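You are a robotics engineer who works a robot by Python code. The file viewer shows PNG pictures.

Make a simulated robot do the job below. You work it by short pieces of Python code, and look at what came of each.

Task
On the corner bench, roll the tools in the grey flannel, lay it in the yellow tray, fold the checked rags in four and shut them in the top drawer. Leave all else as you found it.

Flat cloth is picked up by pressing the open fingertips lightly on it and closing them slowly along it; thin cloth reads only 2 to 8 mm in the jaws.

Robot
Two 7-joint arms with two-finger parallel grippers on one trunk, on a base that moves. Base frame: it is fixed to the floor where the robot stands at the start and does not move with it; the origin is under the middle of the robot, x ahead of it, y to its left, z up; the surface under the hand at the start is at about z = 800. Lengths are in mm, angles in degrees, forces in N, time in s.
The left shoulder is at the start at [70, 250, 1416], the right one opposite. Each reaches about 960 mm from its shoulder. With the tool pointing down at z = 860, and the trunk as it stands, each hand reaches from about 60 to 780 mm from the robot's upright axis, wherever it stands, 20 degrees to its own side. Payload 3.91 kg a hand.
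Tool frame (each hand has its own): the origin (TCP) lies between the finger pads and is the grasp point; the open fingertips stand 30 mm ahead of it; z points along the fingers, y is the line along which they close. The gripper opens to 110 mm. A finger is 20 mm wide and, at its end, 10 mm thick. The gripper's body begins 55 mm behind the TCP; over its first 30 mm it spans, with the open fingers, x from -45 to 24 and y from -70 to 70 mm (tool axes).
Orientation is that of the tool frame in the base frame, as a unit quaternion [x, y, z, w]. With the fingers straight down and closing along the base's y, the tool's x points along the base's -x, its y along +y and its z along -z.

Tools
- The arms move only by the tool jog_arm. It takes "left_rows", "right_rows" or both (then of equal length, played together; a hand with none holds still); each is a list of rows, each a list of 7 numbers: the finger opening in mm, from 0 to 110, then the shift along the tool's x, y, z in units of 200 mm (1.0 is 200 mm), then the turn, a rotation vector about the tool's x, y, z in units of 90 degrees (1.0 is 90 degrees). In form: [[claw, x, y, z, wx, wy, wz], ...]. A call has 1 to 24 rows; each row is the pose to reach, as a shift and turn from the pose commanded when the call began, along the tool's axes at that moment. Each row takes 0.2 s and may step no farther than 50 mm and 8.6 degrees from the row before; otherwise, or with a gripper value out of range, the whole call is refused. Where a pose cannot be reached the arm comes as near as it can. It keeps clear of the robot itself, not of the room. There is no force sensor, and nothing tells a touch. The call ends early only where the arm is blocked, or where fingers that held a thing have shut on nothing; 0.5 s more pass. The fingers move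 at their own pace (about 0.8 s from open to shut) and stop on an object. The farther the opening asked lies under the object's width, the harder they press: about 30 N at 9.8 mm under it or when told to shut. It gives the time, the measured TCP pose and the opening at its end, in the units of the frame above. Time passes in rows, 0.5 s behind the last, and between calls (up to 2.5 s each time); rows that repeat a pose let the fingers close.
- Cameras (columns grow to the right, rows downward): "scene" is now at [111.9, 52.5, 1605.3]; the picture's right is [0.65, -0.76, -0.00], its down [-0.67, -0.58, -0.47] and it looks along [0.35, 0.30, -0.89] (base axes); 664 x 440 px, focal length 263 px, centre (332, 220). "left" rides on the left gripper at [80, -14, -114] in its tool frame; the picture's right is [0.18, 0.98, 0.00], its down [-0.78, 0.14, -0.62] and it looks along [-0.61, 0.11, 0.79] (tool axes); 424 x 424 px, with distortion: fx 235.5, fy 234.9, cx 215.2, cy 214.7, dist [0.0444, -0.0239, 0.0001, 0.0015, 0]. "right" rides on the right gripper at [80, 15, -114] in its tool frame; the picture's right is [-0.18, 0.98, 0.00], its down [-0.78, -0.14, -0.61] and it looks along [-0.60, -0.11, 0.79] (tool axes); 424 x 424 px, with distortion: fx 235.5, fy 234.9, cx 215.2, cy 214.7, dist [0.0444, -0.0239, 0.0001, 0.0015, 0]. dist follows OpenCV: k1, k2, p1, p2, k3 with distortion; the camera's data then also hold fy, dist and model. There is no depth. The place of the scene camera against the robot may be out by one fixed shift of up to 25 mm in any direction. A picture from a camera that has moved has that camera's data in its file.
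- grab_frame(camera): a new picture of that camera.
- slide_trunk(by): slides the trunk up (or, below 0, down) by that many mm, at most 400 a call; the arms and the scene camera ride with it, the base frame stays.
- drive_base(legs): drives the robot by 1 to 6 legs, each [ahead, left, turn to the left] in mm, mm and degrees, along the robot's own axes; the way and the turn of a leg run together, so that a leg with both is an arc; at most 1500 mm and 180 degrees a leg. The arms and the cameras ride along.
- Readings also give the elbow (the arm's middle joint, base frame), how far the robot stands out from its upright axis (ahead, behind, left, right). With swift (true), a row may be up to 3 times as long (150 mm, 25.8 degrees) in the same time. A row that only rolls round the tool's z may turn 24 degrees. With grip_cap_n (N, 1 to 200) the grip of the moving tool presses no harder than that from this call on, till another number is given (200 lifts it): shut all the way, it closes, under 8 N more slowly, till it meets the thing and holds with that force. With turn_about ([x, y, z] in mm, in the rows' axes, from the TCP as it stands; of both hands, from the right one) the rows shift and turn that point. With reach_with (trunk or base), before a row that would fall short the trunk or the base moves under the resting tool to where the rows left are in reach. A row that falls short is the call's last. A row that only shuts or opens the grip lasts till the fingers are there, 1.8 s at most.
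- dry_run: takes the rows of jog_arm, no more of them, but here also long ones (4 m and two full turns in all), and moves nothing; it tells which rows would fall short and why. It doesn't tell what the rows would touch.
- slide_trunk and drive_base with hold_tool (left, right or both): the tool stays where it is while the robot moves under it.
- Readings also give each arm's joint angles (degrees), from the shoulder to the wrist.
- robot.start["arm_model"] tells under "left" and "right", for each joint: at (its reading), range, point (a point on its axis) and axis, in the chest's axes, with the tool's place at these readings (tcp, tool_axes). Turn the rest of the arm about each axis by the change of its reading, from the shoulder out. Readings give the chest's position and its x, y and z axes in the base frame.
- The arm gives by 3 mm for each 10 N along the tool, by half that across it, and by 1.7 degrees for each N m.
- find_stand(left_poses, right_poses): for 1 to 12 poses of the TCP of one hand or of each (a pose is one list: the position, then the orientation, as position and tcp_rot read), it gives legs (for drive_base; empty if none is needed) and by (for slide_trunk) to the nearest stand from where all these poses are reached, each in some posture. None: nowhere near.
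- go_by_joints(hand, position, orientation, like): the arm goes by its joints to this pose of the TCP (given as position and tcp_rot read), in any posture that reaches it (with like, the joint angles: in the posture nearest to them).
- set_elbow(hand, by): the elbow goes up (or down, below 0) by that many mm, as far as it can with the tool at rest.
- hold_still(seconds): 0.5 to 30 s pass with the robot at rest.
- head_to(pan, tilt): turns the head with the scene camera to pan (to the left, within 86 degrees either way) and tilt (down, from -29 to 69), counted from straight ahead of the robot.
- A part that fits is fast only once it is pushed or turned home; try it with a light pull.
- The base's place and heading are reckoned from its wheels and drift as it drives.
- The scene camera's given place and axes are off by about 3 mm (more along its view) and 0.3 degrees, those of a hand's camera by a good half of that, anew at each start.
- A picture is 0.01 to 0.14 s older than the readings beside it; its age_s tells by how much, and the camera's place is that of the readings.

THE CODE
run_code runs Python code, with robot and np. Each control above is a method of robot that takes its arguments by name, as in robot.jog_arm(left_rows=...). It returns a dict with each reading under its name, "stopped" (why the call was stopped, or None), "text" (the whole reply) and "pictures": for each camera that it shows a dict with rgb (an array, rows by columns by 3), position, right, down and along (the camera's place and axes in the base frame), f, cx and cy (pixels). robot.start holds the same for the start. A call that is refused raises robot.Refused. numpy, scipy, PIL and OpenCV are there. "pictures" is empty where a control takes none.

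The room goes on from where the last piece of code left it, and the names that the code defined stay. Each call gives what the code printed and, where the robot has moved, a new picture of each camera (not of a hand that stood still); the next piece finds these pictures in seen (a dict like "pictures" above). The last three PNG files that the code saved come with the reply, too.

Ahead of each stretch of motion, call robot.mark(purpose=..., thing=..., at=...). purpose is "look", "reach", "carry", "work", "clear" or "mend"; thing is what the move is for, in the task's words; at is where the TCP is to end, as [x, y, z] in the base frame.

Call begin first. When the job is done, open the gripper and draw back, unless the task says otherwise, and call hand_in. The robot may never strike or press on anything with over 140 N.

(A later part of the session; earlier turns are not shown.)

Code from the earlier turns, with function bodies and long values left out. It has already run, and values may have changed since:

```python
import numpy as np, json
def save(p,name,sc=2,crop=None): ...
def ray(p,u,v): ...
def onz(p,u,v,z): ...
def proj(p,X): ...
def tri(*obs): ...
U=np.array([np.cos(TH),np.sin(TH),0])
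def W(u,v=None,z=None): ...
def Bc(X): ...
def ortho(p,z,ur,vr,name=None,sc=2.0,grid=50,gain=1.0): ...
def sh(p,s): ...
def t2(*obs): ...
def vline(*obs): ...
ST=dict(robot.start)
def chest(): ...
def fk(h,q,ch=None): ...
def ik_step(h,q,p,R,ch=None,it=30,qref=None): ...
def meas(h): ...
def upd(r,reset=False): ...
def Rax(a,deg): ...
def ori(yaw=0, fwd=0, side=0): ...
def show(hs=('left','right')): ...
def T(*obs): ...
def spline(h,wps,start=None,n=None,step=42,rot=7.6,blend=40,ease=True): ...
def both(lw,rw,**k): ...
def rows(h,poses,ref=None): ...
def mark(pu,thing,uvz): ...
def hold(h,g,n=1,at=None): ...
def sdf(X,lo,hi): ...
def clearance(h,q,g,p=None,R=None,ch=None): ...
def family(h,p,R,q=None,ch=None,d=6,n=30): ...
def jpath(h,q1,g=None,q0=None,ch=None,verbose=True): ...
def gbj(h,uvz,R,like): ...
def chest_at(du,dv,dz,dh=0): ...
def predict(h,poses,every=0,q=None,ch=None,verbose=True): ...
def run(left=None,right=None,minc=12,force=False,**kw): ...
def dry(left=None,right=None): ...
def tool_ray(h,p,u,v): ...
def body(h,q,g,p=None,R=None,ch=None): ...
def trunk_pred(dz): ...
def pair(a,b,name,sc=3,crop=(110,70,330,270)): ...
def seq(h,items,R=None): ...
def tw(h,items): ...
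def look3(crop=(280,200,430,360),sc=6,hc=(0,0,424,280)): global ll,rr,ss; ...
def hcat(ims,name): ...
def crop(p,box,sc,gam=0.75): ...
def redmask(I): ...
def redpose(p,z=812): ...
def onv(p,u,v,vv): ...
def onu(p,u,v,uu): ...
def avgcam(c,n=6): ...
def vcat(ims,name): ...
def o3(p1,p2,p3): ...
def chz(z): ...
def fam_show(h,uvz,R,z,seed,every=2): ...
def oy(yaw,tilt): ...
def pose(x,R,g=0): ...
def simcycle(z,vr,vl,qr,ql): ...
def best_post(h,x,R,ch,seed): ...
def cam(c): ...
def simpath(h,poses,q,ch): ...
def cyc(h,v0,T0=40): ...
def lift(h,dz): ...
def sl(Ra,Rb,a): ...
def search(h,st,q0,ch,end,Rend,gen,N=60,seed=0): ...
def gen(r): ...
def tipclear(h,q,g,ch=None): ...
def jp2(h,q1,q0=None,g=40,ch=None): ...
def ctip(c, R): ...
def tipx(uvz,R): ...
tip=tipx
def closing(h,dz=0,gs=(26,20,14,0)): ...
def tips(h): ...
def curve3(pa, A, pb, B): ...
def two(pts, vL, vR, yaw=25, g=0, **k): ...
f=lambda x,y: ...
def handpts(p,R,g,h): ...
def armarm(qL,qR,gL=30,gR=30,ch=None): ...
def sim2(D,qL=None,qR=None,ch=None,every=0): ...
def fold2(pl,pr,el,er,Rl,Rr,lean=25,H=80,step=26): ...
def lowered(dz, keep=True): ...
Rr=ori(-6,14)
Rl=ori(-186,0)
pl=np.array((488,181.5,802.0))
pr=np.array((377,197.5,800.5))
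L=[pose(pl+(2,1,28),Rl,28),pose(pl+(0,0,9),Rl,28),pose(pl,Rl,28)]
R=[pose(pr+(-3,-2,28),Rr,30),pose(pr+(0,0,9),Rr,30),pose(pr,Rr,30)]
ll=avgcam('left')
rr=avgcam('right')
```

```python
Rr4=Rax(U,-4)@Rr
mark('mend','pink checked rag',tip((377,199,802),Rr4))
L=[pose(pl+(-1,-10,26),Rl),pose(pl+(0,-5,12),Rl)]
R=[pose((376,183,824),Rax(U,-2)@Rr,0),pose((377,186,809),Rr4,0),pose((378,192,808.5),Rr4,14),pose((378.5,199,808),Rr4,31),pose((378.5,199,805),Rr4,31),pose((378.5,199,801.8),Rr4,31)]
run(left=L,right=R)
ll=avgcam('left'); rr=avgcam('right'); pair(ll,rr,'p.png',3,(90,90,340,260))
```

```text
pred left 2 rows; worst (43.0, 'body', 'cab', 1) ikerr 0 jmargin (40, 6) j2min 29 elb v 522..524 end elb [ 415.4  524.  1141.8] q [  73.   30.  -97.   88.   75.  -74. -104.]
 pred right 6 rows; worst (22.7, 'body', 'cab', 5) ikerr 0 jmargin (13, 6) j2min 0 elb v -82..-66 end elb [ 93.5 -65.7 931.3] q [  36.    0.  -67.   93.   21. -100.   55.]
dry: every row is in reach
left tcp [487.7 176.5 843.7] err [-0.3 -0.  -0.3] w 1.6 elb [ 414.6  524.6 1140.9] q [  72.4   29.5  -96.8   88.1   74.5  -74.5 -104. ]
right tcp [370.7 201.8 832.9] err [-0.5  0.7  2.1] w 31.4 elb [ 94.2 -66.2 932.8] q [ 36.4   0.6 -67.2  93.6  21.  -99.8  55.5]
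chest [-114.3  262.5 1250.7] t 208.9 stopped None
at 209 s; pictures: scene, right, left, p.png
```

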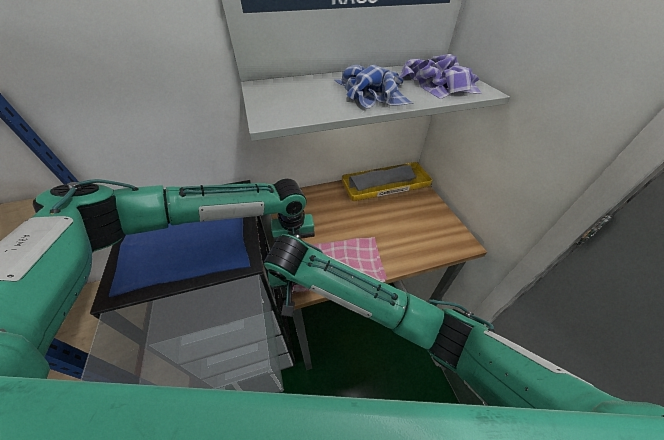

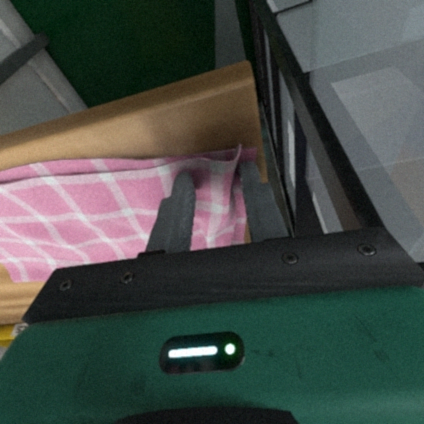

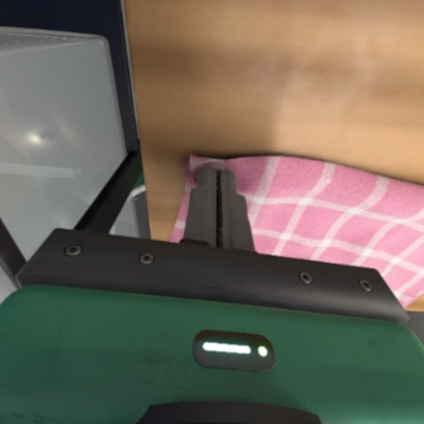

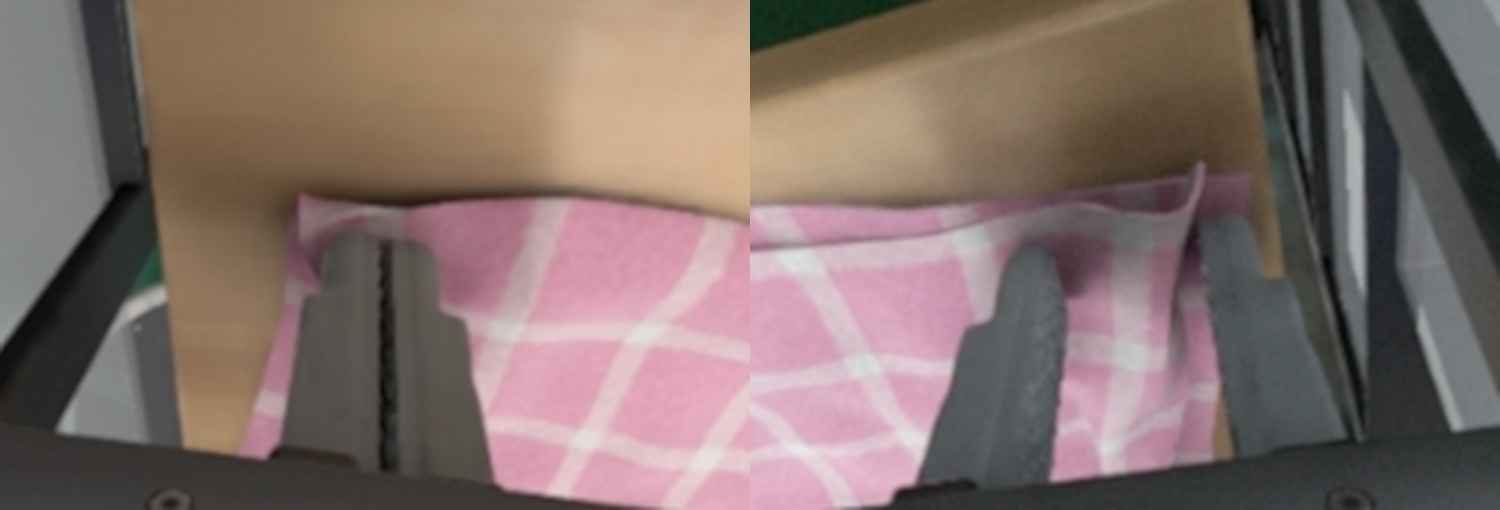

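```python
R=[pose((378.2,196.5,801.2),Rr4,25),pose((377.9,194,800.9),Rr4,19),pose((377.6,191.5,800.6),Rr4,13),pose((377.3,188.5,800.4),Rr4,0),pose((377.3,188.5,800.4),Rr4,0)]
run(right=R,grip_cap_n=20)
if ST['right_gripper_width']>1:
    run(left=[pose(pl+(0,-6,16),Rl),pose(pl+(-1,-10,28),Rl),pose(pl+(-2,-20,40),Rl)],right=[pose((377,187,811),Rr4),pose((376,181,827),Rr4),pose((375,170,840),Rr)])
ll=avgcam('left'); rr=avgcam('right'); pair(ll,rr,'p.png',2,(0,40,424,260))
```

```text
pred right 5 rows; worst (25.1, 'body', 'cab', 0) ikerr 0 jmargin (15, 6) j2min 1 elb v -76..-70 end elb [ 91.  -76.1 932.5] q [  36.    2.  -67.   94.   21. -100.   55.]
dry: every row is in reach
right tcp [370.1 192.1 832.4] err [0.  1.6 3. ] w 9.0 elb [ 91.5 -73.9 933.2] q [ 36.3   1.8 -66.8  94.5  21.1 -99.7  54.9]
chest [-114.2  262.8 1250.8] t 210.1 stopped None
 pred left 3 rows; worst (45.0, 'body', 'cab', 0) ikerr 0 jmargin (38, 6) j2min 28 elb v 514..523 end elb [ 419.   514.4 1152.9] q [  75.   28.  -96.   89.   76.  -77. -103.]
 pred right 3 rows; worst (36.5, 'body', 'cab', 0) ikerr 0 jmargin (12, 6) j2min 2 elb v -96..-77 end elb [ 88.4 -95.5 936.2] q [  37.    5.  -62.  100.   26. -102.   54.]
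dry: every row is in reach
left tcp [486.8 161.  871. ] err [ 0.8 -0.5 -1. ] w 1.6 elb [ 419.1  515.5 1151. ] q [  74.3   28.3  -95.4   88.7   76.   -77.2 -103. ]
right tcp [367.5 170.2 869. ] err [-0.2  0.2 -0.1] w 8.3 elb [ 86.6 -93.2 935. ] q [  36.6    4.5  -62.1  100.5   25.4 -102.2   53.5]
chest [-113.7  262.8 1250.5] t 211.3 stopped None
at 211 s; pictures: scene, right, left, p.png
```

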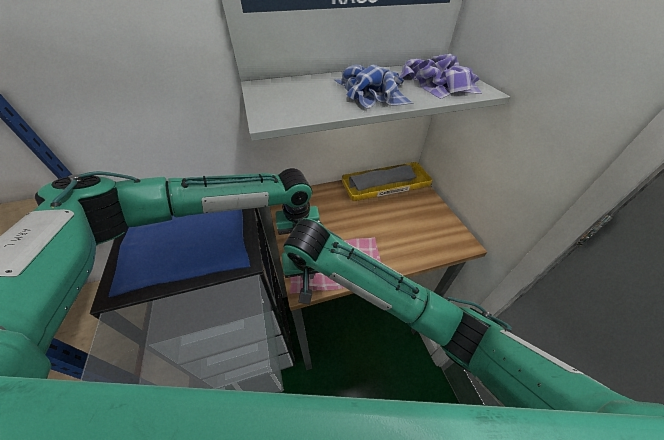

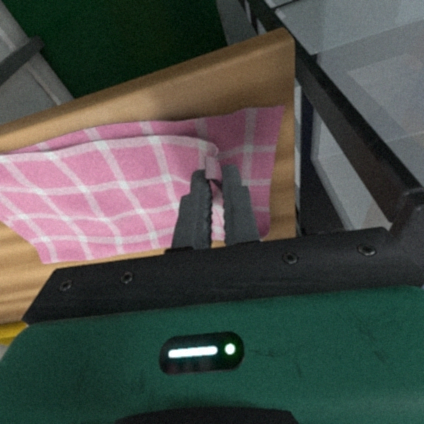

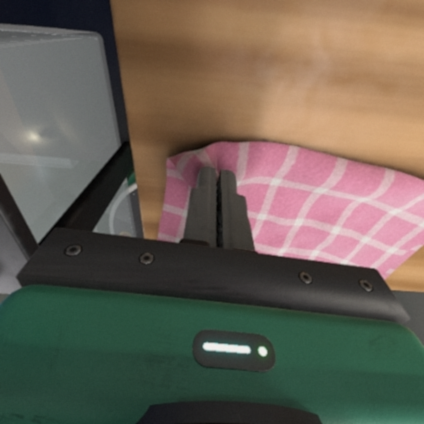

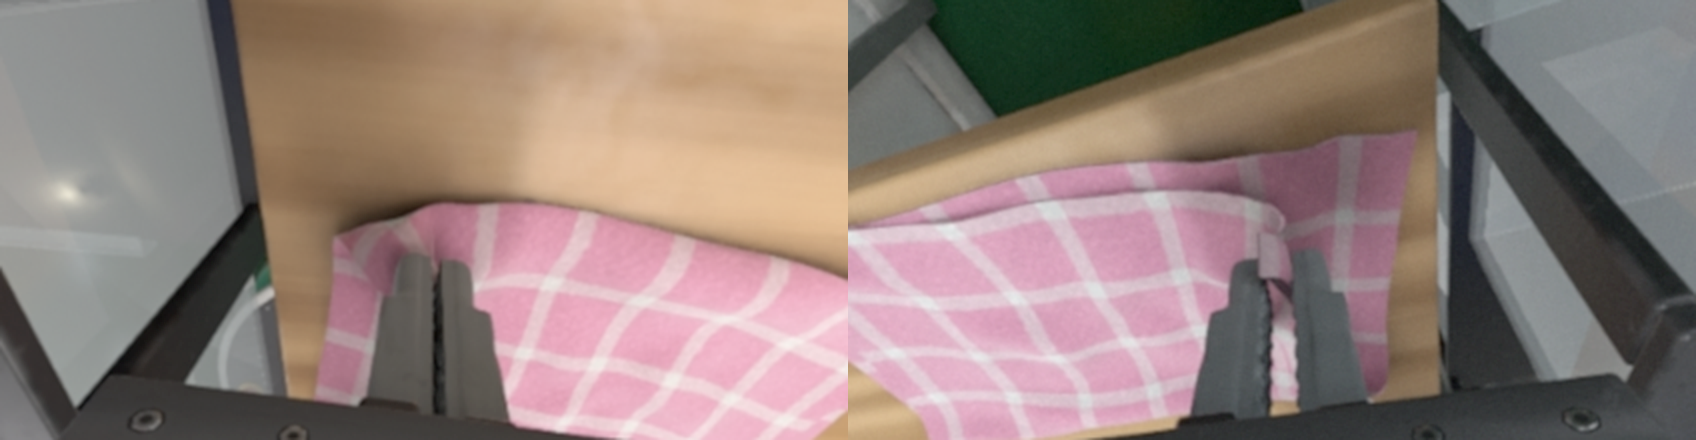

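```python
hcat([ortho(ll,803,(330,560),(100,250),sc=4,grid=20),ortho(rr,801,(330,560),(100,250),sc=4,grid=20)],'b.png')
crop(rr,(160,90,310,250),7,1.0).save('a.png')
print(robot.start['text'][:3000] if 'text' in robot.start else '')
```

```text
clock: 0.0
left_position: [481.3, 501.2, 1037.1]
left_tcp_rot: [0.0, 1.0, -0.001, 0.002]
left_gripper_width: 110.1
left_joint angles: [6.7, 54.2, -6.4, 102.7, 55.3, -98.5, 14.1]
left_elbow: [117.0, 573.1, 1184.0]
right_position: [420.1, 40.7, 998.3]
right_tcp_rot: [-0.002, 1.0, 0.0, -0.002]
right_gripper_width: 110.1
right_joint angles: [22.0, 2.2, -51.7, 104.2, 20.5, -115.2, 58.1]
right_elbow: [231.3, -249.1, 1049.0]
trunk travel left (down, up): [-851.0, 89.0]
robot x, y, heading: [-2.5, 0.8, -0.1]
stands out: [530.0, 290.0, 660.0, 330.0]
chest position: [3.8, 2.6, 1415.6]
chest axes: [[1.0, 0.0, -0.0027], [0.0, 1.0, -0.0019], [0.0027, 0.0019, 1.0]]
head pan, tilt: [40.7, 62.1]
at 211 s; pictures: b.png, a.png
```

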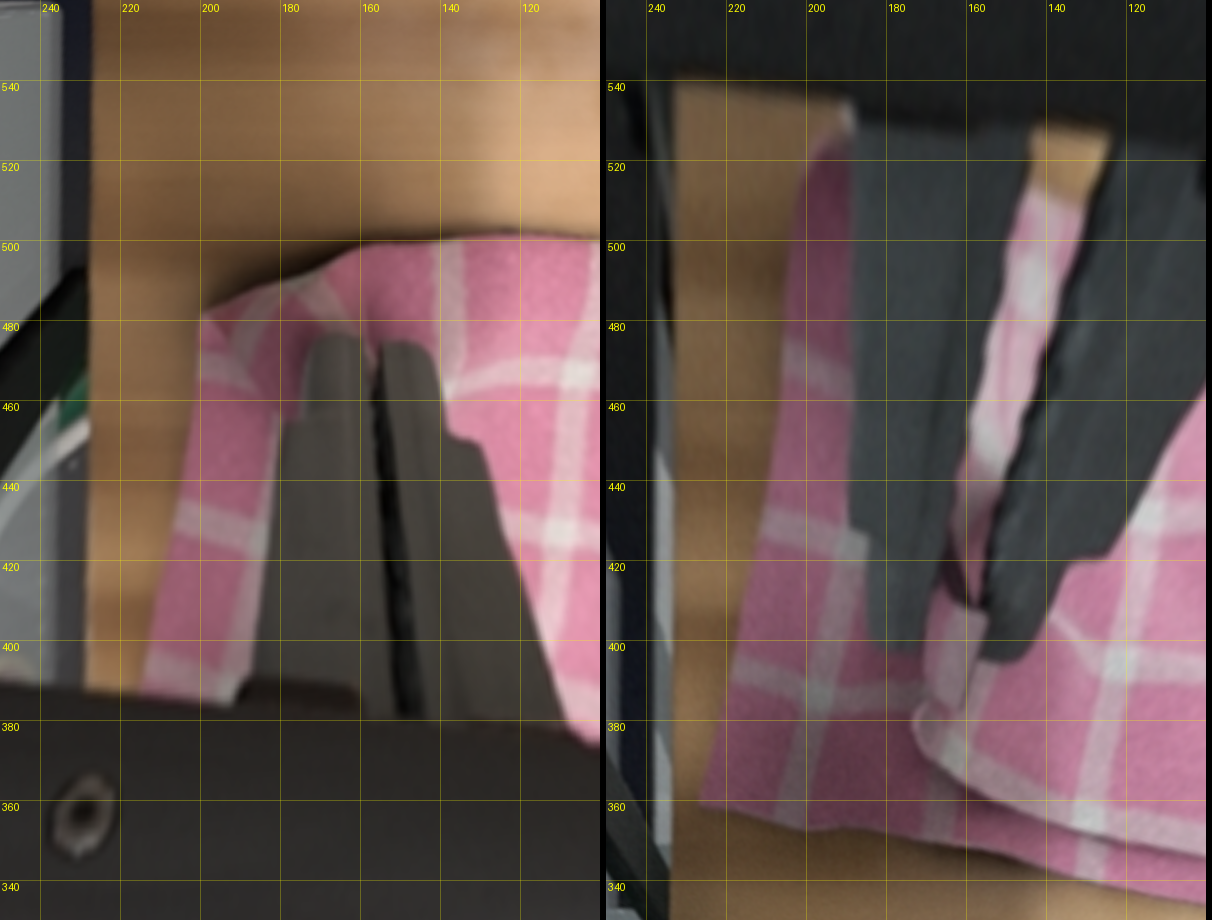

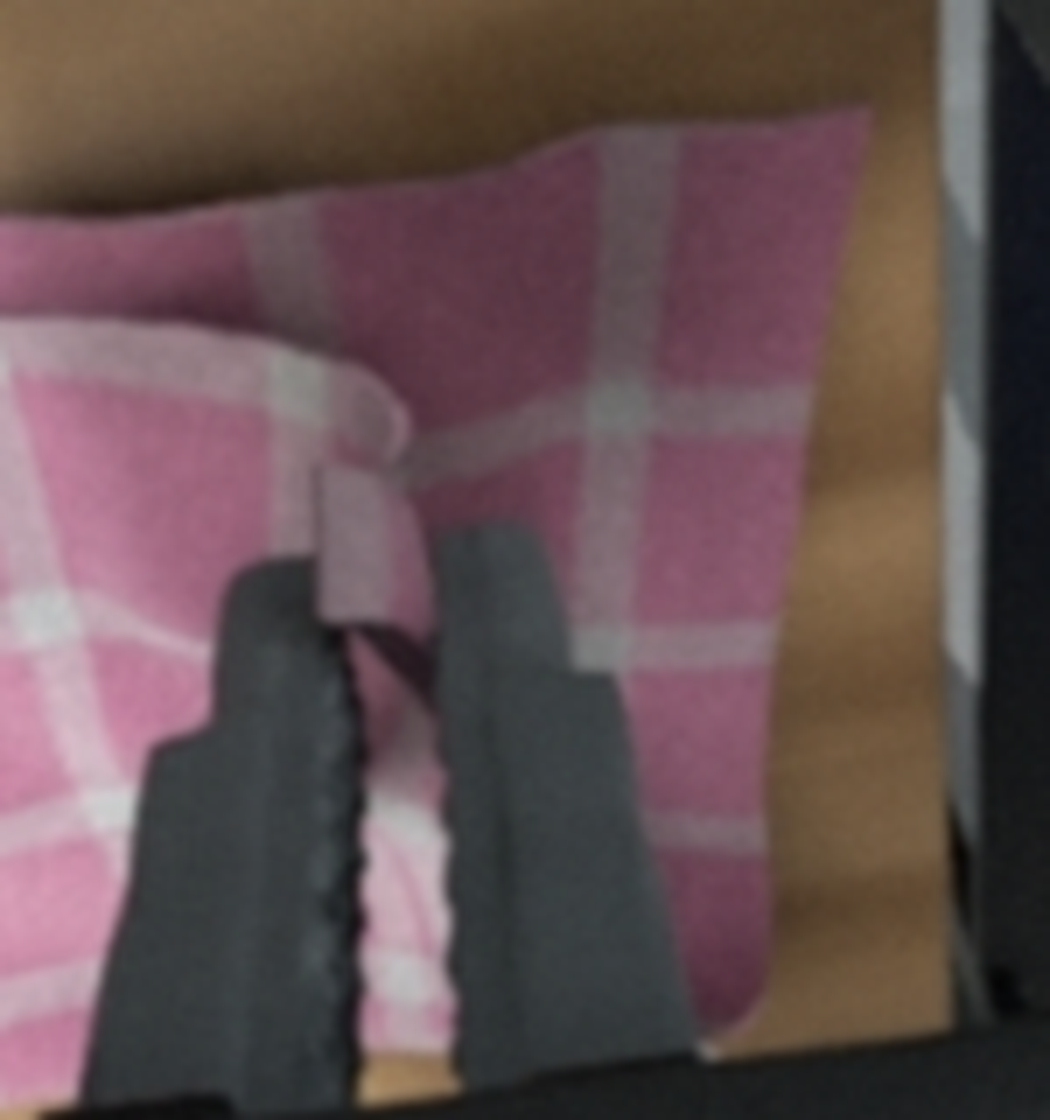

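```python
mark('mend','pink checked rag',tip((378,205,845),Rr))
L=[pose(pl+(0,-9,27),Rl),pose(pl+(1,-1,11),Rl),pose(pl+(2,1,7),Rl),pose(pl+(2,3,7),Rl,16),pose(pl+(2,5,8),Rl,32),pose(pl+(2,5,24),Rl,34),pose(pl+(0,0,48),Rl,36)]
R=[pose((375,182,828),Rr,0),pose((375,191,812),Rr,0),pose((375,194,808),Rr,0),pose((375.5,199,808),Rr,22),pose((376,207,809),Rr,40),pose((375,207,826),Rr,42),pose((368,190,852),Rr,42)]
sim2(dict(left=L,right=R))
run(left=L,right=R)
ll=avgcam('left'); rr=avgcam('right'); pair(ll,rr,'p.png',2,(0,40,424,260))
hcat([ortho(ll,805,(330,560),(100,250),sc=4,grid=20),ortho(rr,802,(330,560),(100,250),sc=4,grid=20)],'b.png')
```

```text
7 rows; arm-arm (45.0, 'box', 'body', 0) | L [(38, 6), (32.5, 'body', 'cab', 4), 0] [  75.   31.  -95.   91.   76.  -77. -104.] | R [(11, 6), (25.1, 'body', 'cab', 4), 0] [  37.    2.  -63.  100.   25. -104.   55.]
 pred left 7 rows; worst (32.5, 'body', 'cab', 4) ikerr 0 jmargin (38, 6) j2min 30 elb v 524..536 end elb [ 417.8  535.6 1157.3] q [  75.   31.  -95.   92.   76.  -77. -104.]
 pred right 7 rows; worst (25.1, 'body', 'cab', 4) ikerr 0 jmargin (10, 6) j2min 0 elb v -86..-66 end elb [ 93.6 -79.6 934.8] q [  37.    2.  -63.  101.   25. -105.   55.]
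dry: every row is in reach
left tcp [488.2 181.8 878.9] err [ 0.2  0.3 -1.1] w 35.8 elb [ 417.8  536.1 1159.1] q [  75.2   31.4  -95.8   91.7   76.4  -77.  -103.3]
right tcp [360.2 190.2 880.2] err [-0.5  0.2 -0.9] w 42.6 elb [ 93.5 -79.2 936.1] q [  36.9    2.3  -62.9  101.1   25.1 -104.5   55.4]
chest [-113.7  262.8 1250. ] t 213.4 stopped None
at 213 s; pictures: scene, right, left, p.png, b.png
```

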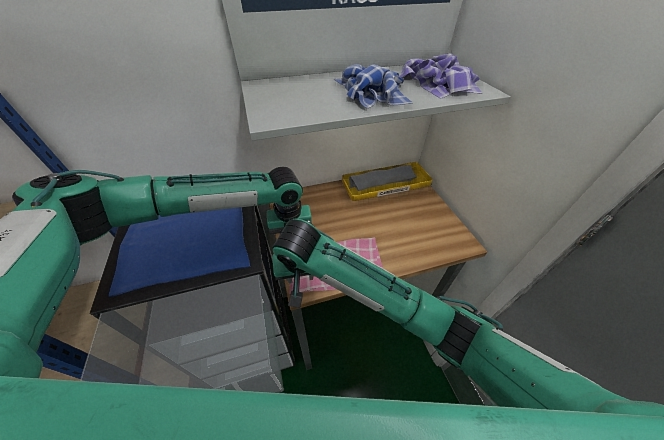

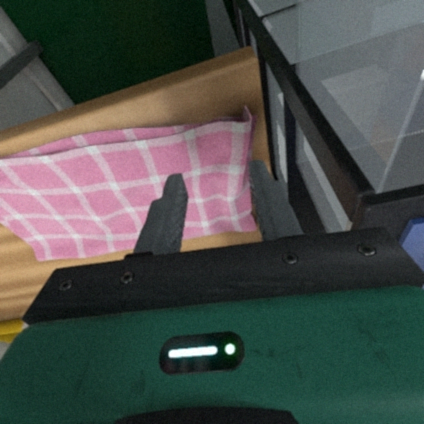

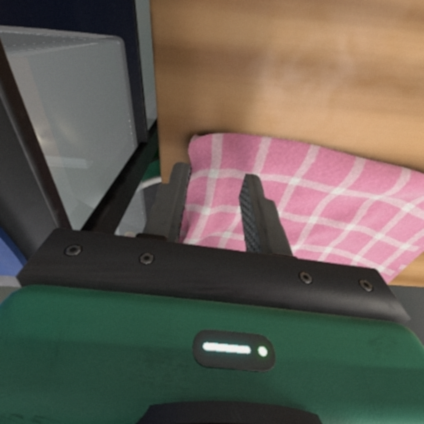

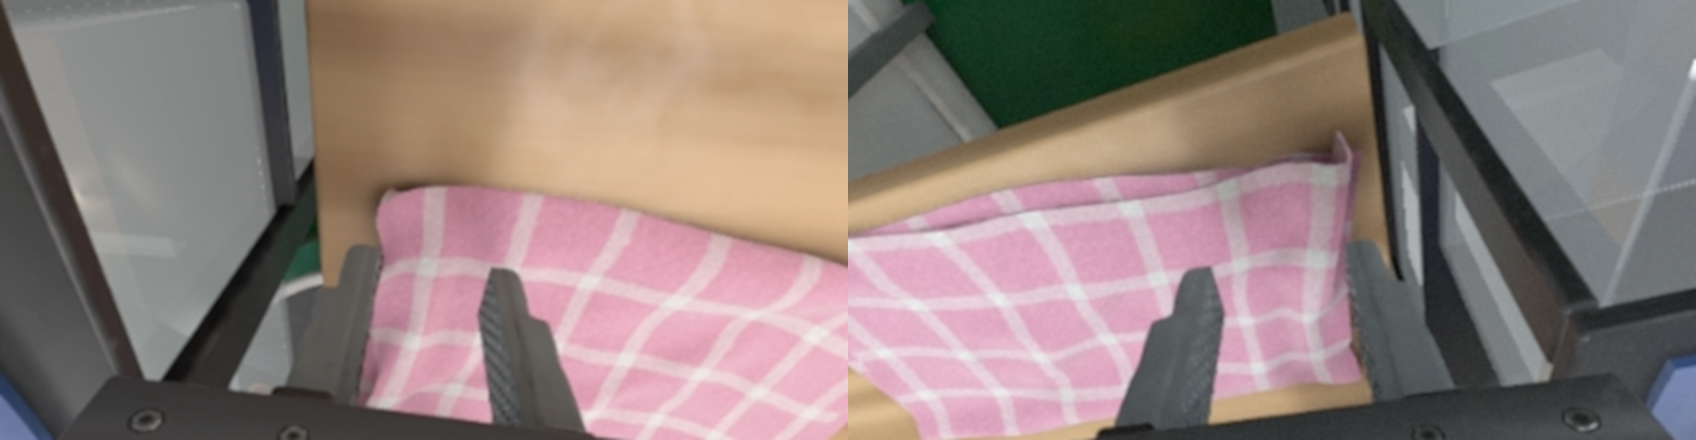

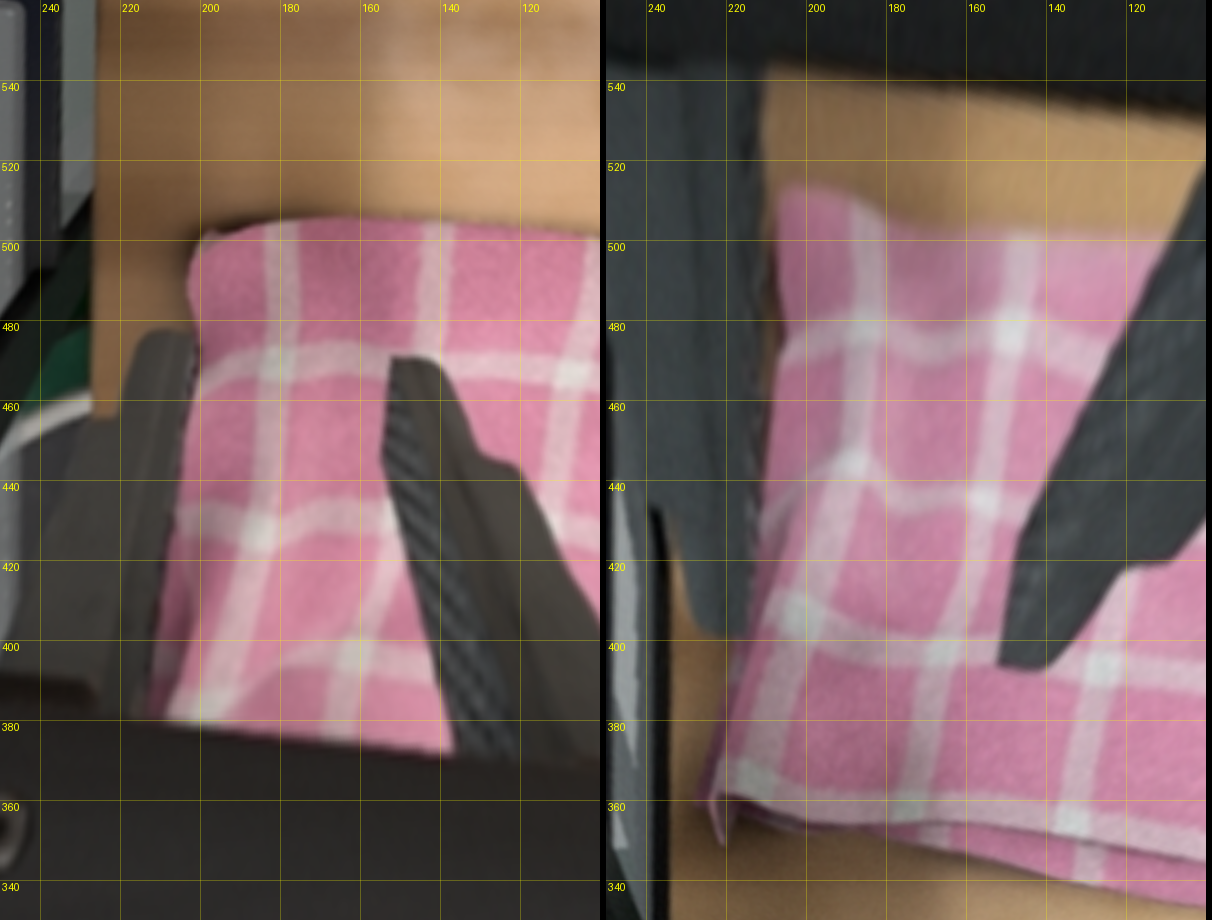

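```python
Rl=ori(-187,0)
Rp=spline('right',tw('right',[((335,110,875),ori(0,18),40),((300,-30,905),oy(15,25),34)]))
Lp=spline('left',tw('left',[((470,130,855),Rl,44),((422,70,842),Rl,50)]),n=7)
D=dict(left=hold('left',36,2)+Lp,right=Rp); sim2(D)
mark('reach','pink checked rag',tip((420,70,803),Rl))
run(**D)
ll=avgcam('left'); rr=avgcam('right'); ss=avgcam('scene'); pair(ll,rr,'p.png',2,(0,0,424,260))
hcat([ortho(ll,805,(310,540),(-90,240),sc=2.5,grid=20),ortho(ss,803,(310,540),(-90,240),sc=2.5,grid=20)],'b.png')
```

```text
9 rows; arm-arm (60.2, 'box', 'body', 0) | L [(31, 2), (39.6, 'wrist', 'bracketL', 0), 0] [ 74.  16. -96.  86.  75. -79. -95.] | R [(11, 6), (29.9, 'upper', 'wallR', 6), 0] [ 33.  40. -50. 127.  42. -87.  28.]
 pred left 9 rows; worst (39.6, 'wrist', 'bracketL', 0) ikerr 0 jmargin (36, 6) j2min 16 elb v 432..535 end elb [ 416.8  431.8 1141.3] q [ 74.  16. -96.  87.  75. -79. -94.]
 pred right 7 rows; worst (28.7, 'upper', 'wallR', 6) ikerr 0 jmargin (10, 6) j2min 6 elb v -293..-102 end elb [ -53.4 -293.3  994.2] q [ 33.  41. -50. 127.  42. -87.  28.]
dry: every row is in reach
left tcp [422.3  69.9 870.6] err [ 0.3 -0.1 -1.4] w 50.6 elb [ 416.5  433.6 1141.8] q [ 74.2  16.4 -96.4  86.6  75.1 -78.7 -94.5]
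right tcp [287.7 -32.8 930.6] err [-0.   0.5 -1.6] w 33.6 elb [ -54.5 -290.9  992.9] q [ 32.8  40.4 -50.1 127.3  41.5 -87.2  28.3]
chest [-114.8  261.  1250.1] t 216.6 stopped None
at 217 s; pictures: scene, right, left, p.png, b.png
```

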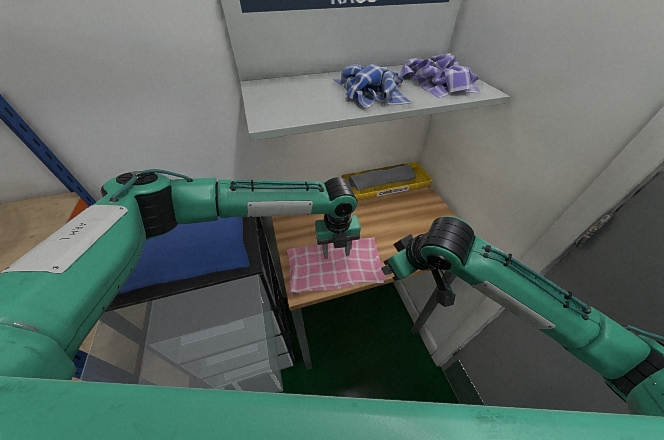

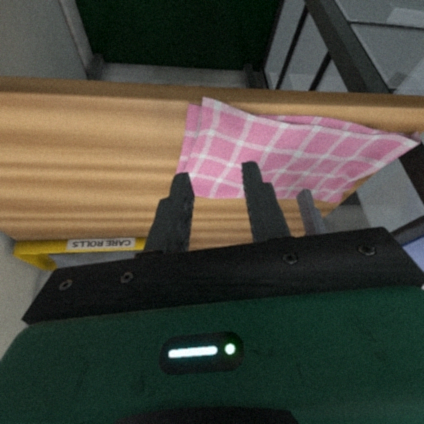

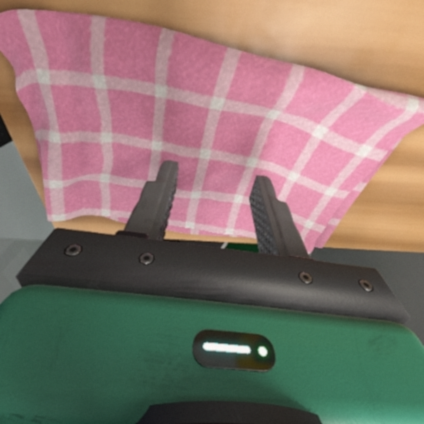

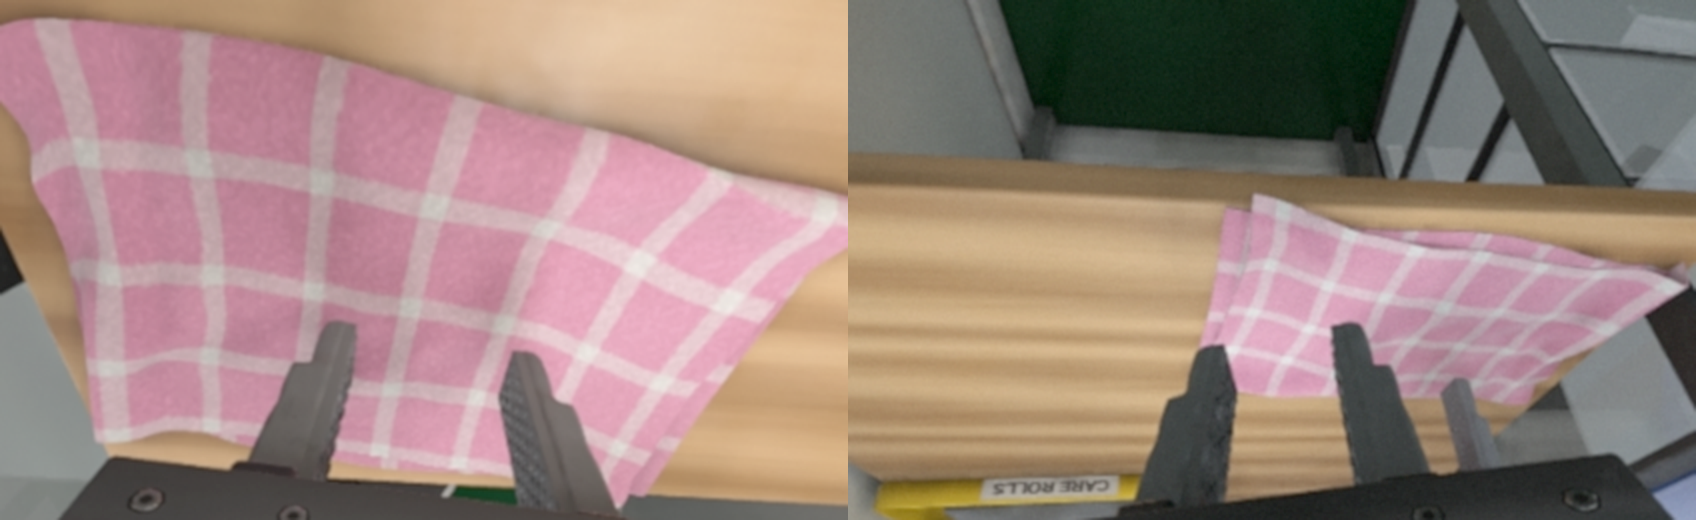

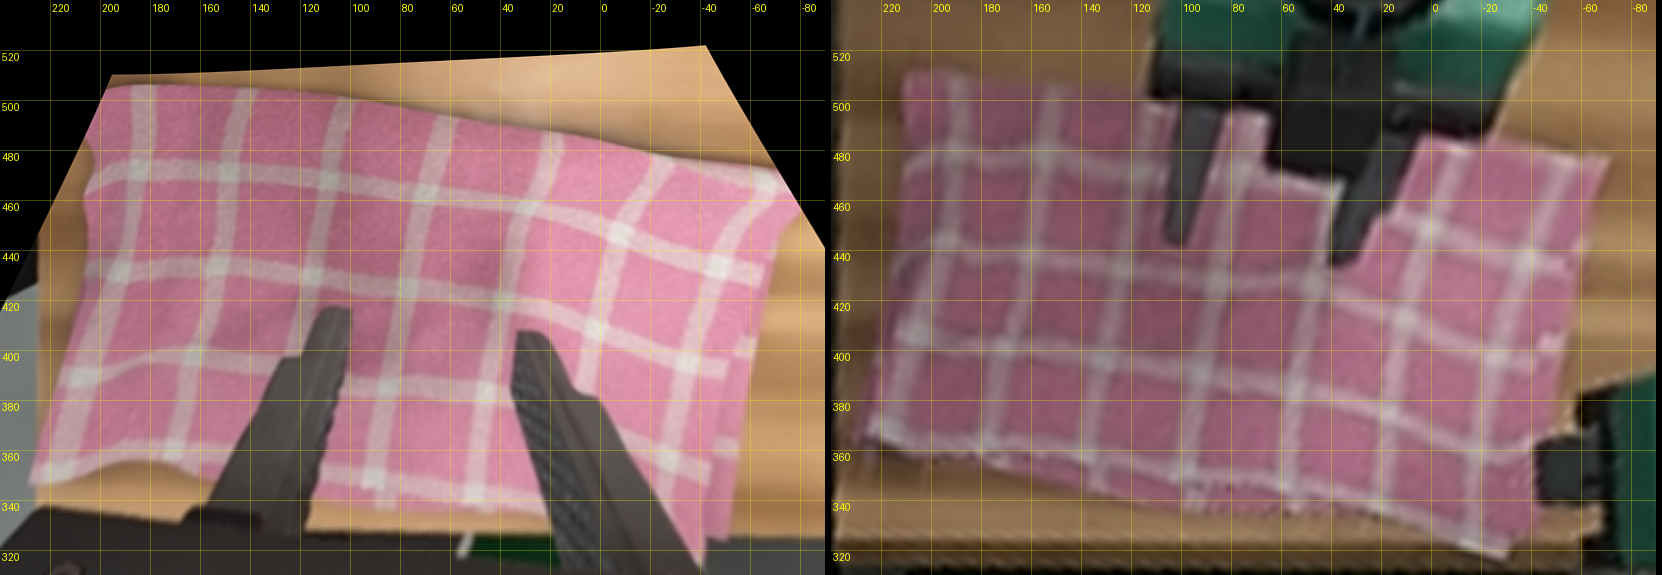

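```python
Rl=ori(-188.5,0); pm=np.array((416,78.5,801.3))
run(left=[pose(pm+(2,-3,22),Rl,52),pose(pm+(0,0,8),Rl,52),pose(pm,Rl,52)])
mark('work','pink checked rag',tip(pm+(0,0,60),Rl))
run(left=closing('left',0,(42,32,22,12,0)),grip_cap_n=25)
ll=avgcam('left'); rr=avgcam('right'); pair(ll,rr,'q.png',2,(0,0,424,260))
if ST['left_gripper_width']>1:
    run(left=spline('left',tw('left',[(pm+(0,0,60),Rl,0)]),step=20))
look3((260,200,420,320),7,(0,0,424,260))
```

```text
pred left 3 rows; worst (75.2, 'fore', 'shelf', 0) ikerr 0 jmargin (38, 6) j2min 17 elb v 435..436 end elb [ 410.4  434.8 1123. ] q [ 71.  17. -98.  86.  73. -75. -96.]
dry: every row is in reach
left tcp [416.6  77.9 834. ] err [ 0.6 -0.6  2.7] w 50.6 elb [ 411.1  437.6 1122. ] q [ 71.1  16.7 -97.9  85.6  72.3 -75.9 -95.9]
chest [-115.8  261.1 1249.9] t 217.6 stopped None
 pred left 5 rows; worst (86.3, 'body', 'bench', 0) ikerr 0 jmargin (39, 6) j2min 17 elb v 436..436 end elb [ 408.7  435.6 1120.9] q [ 71.  17. -98.  86.  72. -76. -96.]
dry: every row is in reach
left tcp [416.3  77.7 834. ] err [ 0.3 -0.8  2.7] w 10.9 elb [ 410.3  438.7 1122. ] q [ 71.1  16.9 -97.8  86.   72.  -75.6 -96. ]
chest [-115.5  260.7 1249.7] t 219.3 stopped None
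 pred left 4 rows; worst (56.6, 'fore', 'shelf', 3) ikerr 0 jmargin (35, 6) j2min 17 elb v 437..442 end elb [ 418.7  442.2 1150.9] q [ 75.  18. -95.  90.  76. -80. -95.]
dry: every row is in reach
left tcp [416.3  77.9 890.1] err [ 0.3 -0.6 -1.2] w 10.2 elb [ 420.2  443.  1152. ] q [ 75.6  18.  -95.9  90.2  75.9 -80.  -94.4]
chest [-114.9  260.8 1249.9] t 220.6 stopped None
at 221 s; pictures: scene, left, q.png, p.png, s0.png
```

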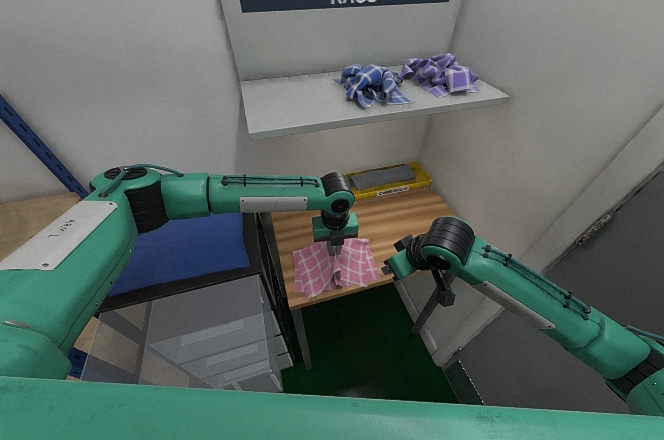

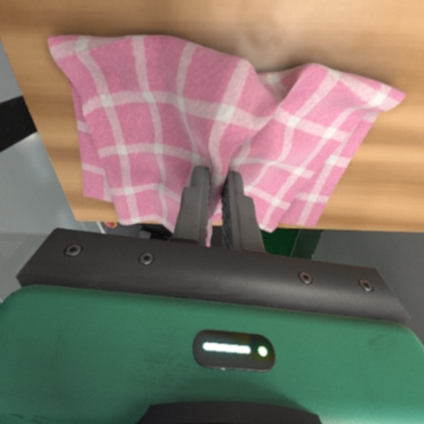

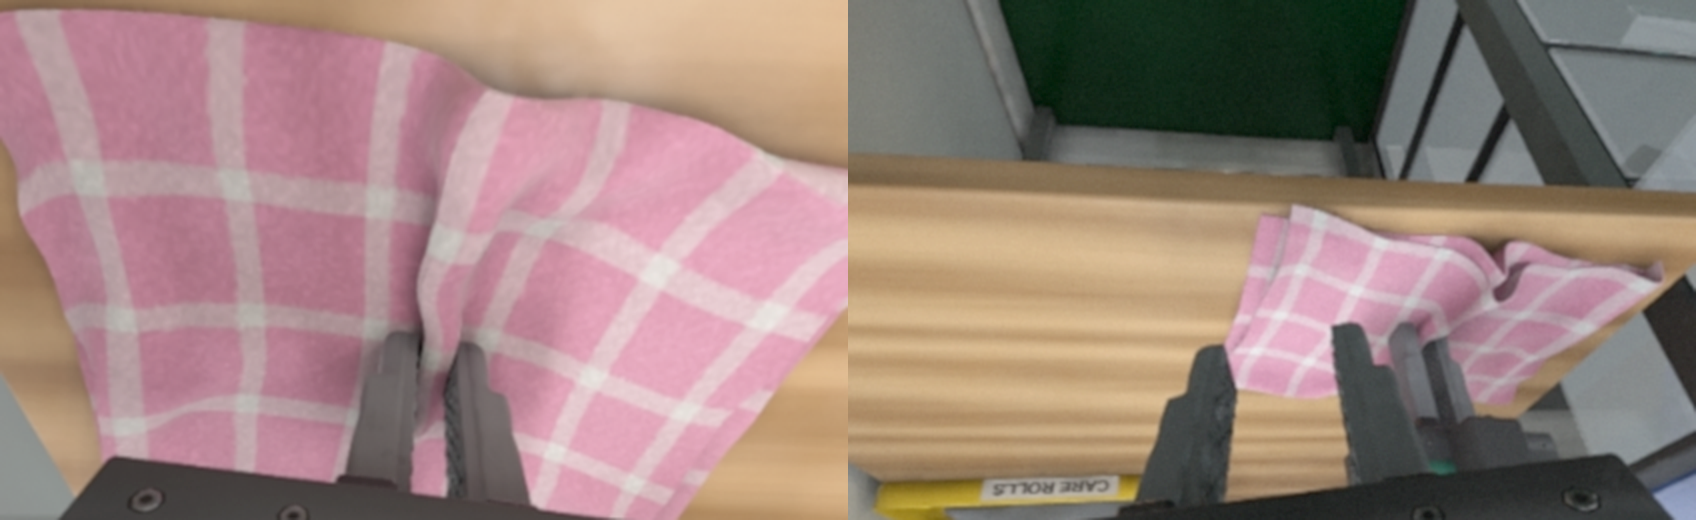

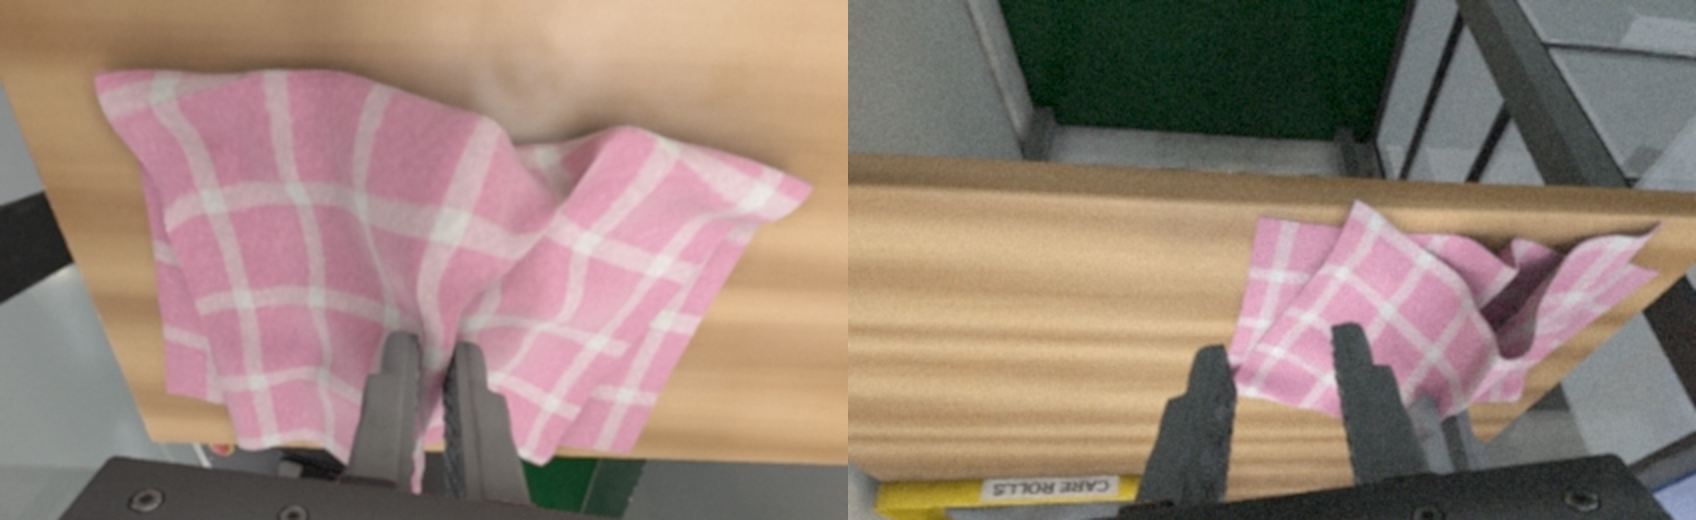

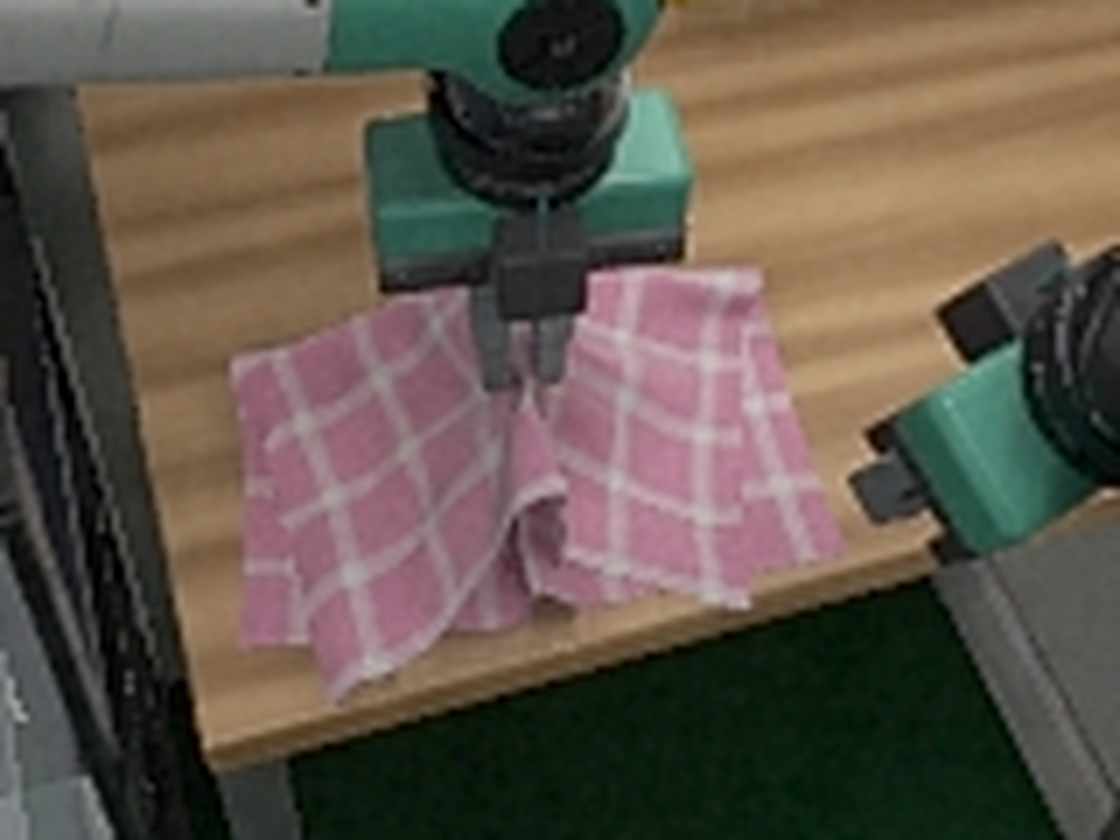

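```python
for i in range(3):
    r=robot.grab_frame(camera='left'); print(r.get('clock'),r.get('left_gripper_width'))
ll=avgcam('left'); rr=avgcam('right')
hcat([crop(ll,(170,120,270,250),7,1.0),crop(rr,(270,90,410,220),7,1.0)],'a.png')
```

```text
None None
None None
None None
at 221 s; pictures: a.png
```

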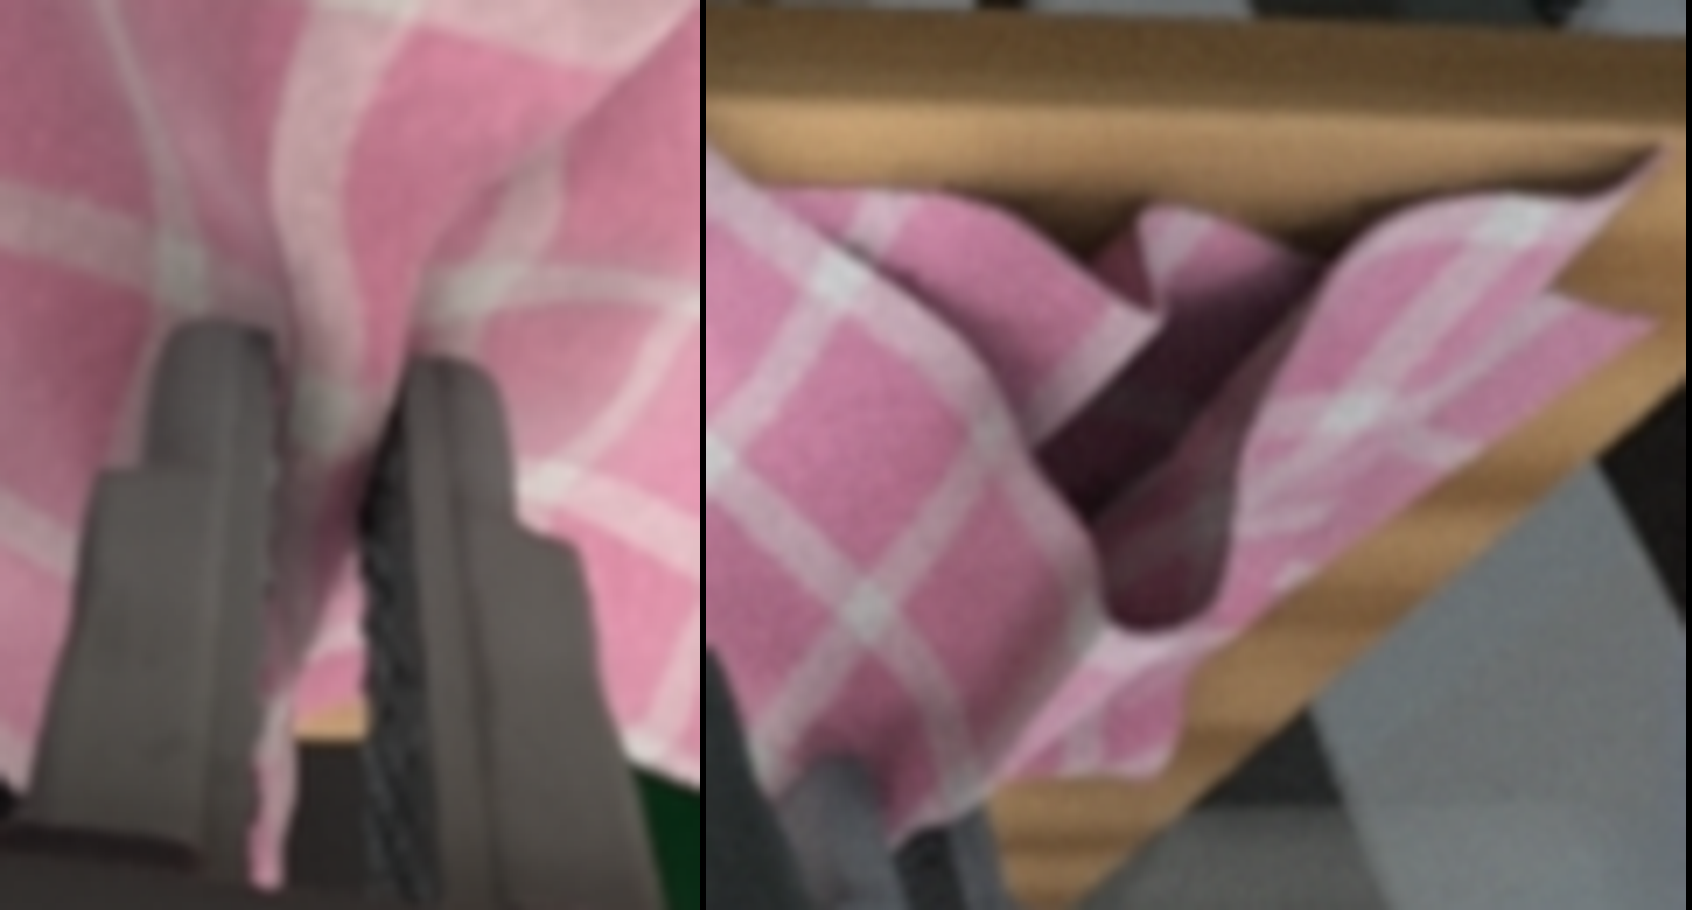

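```python
mark('mend','pink checked rag',tip(pm+(-12,2,0),Rl))
pm2=pm+(-12,2,0)
L=spline('left',tw('left',[(pm+(0,0,7),Rl,0)]),step=20)+[pose(pm+(0,0,7),Rl,26),pose(pm2+(0,0,7),Rl,26),pose(pm2,Rl,26),pose(pm2,Rl,26)]
run(left=L,grip_cap_n=30)
ll=cam('left'); rr=cam('right'); pair(ll,rr,'q.png',2,(0,0,424,260))
run(left=closing('left',0,(16,0)),grip_cap_n=30)
look3((260,200,420,320),7,(0,0,424,260))
```

```text
pred left 8 rows; worst (61.3, 'fore', 'shelf', 0) ikerr 0 jmargin (36, 6) j2min 17 elb v 436..441 end elb [ 410.   436.8 1121.6] q [ 71.  17. -99.  88.  72. -76. -94.]
dry: every row is in reach
left tcp [404.7  80.6 834.3] err [0.7 0.1 3. ] w 26.2 elb [ 410.4  439.7 1121.1] q [ 70.9  17.  -98.   87.7  71.6 -76.2 -94.2]
chest [-115.9  261.1 1249.9] t 223.1 stopped None
 pred left 2 rows; worst (86.3, 'body', 'bench', 0) ikerr 0 jmargin (39, 6) j2min 17 elb v 437..437 end elb [ 408.2  436.9 1119.5] q [ 71.  17. -98.  87.  72. -76. -94.]
dry: every row is in reach
left tcp [404.2  79.9 834.3] err [ 0.2 -0.6  3. ] w 5.8 elb [ 410.8  440.8 1120. ] q [ 70.9  17.2 -97.9  88.   71.4 -76.  -94.1]
chest [-115.7  260.8 1249.7] t 229.0 stopped None
at 229 s; pictures: scene, left, q.png, p.png, s0.png
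```

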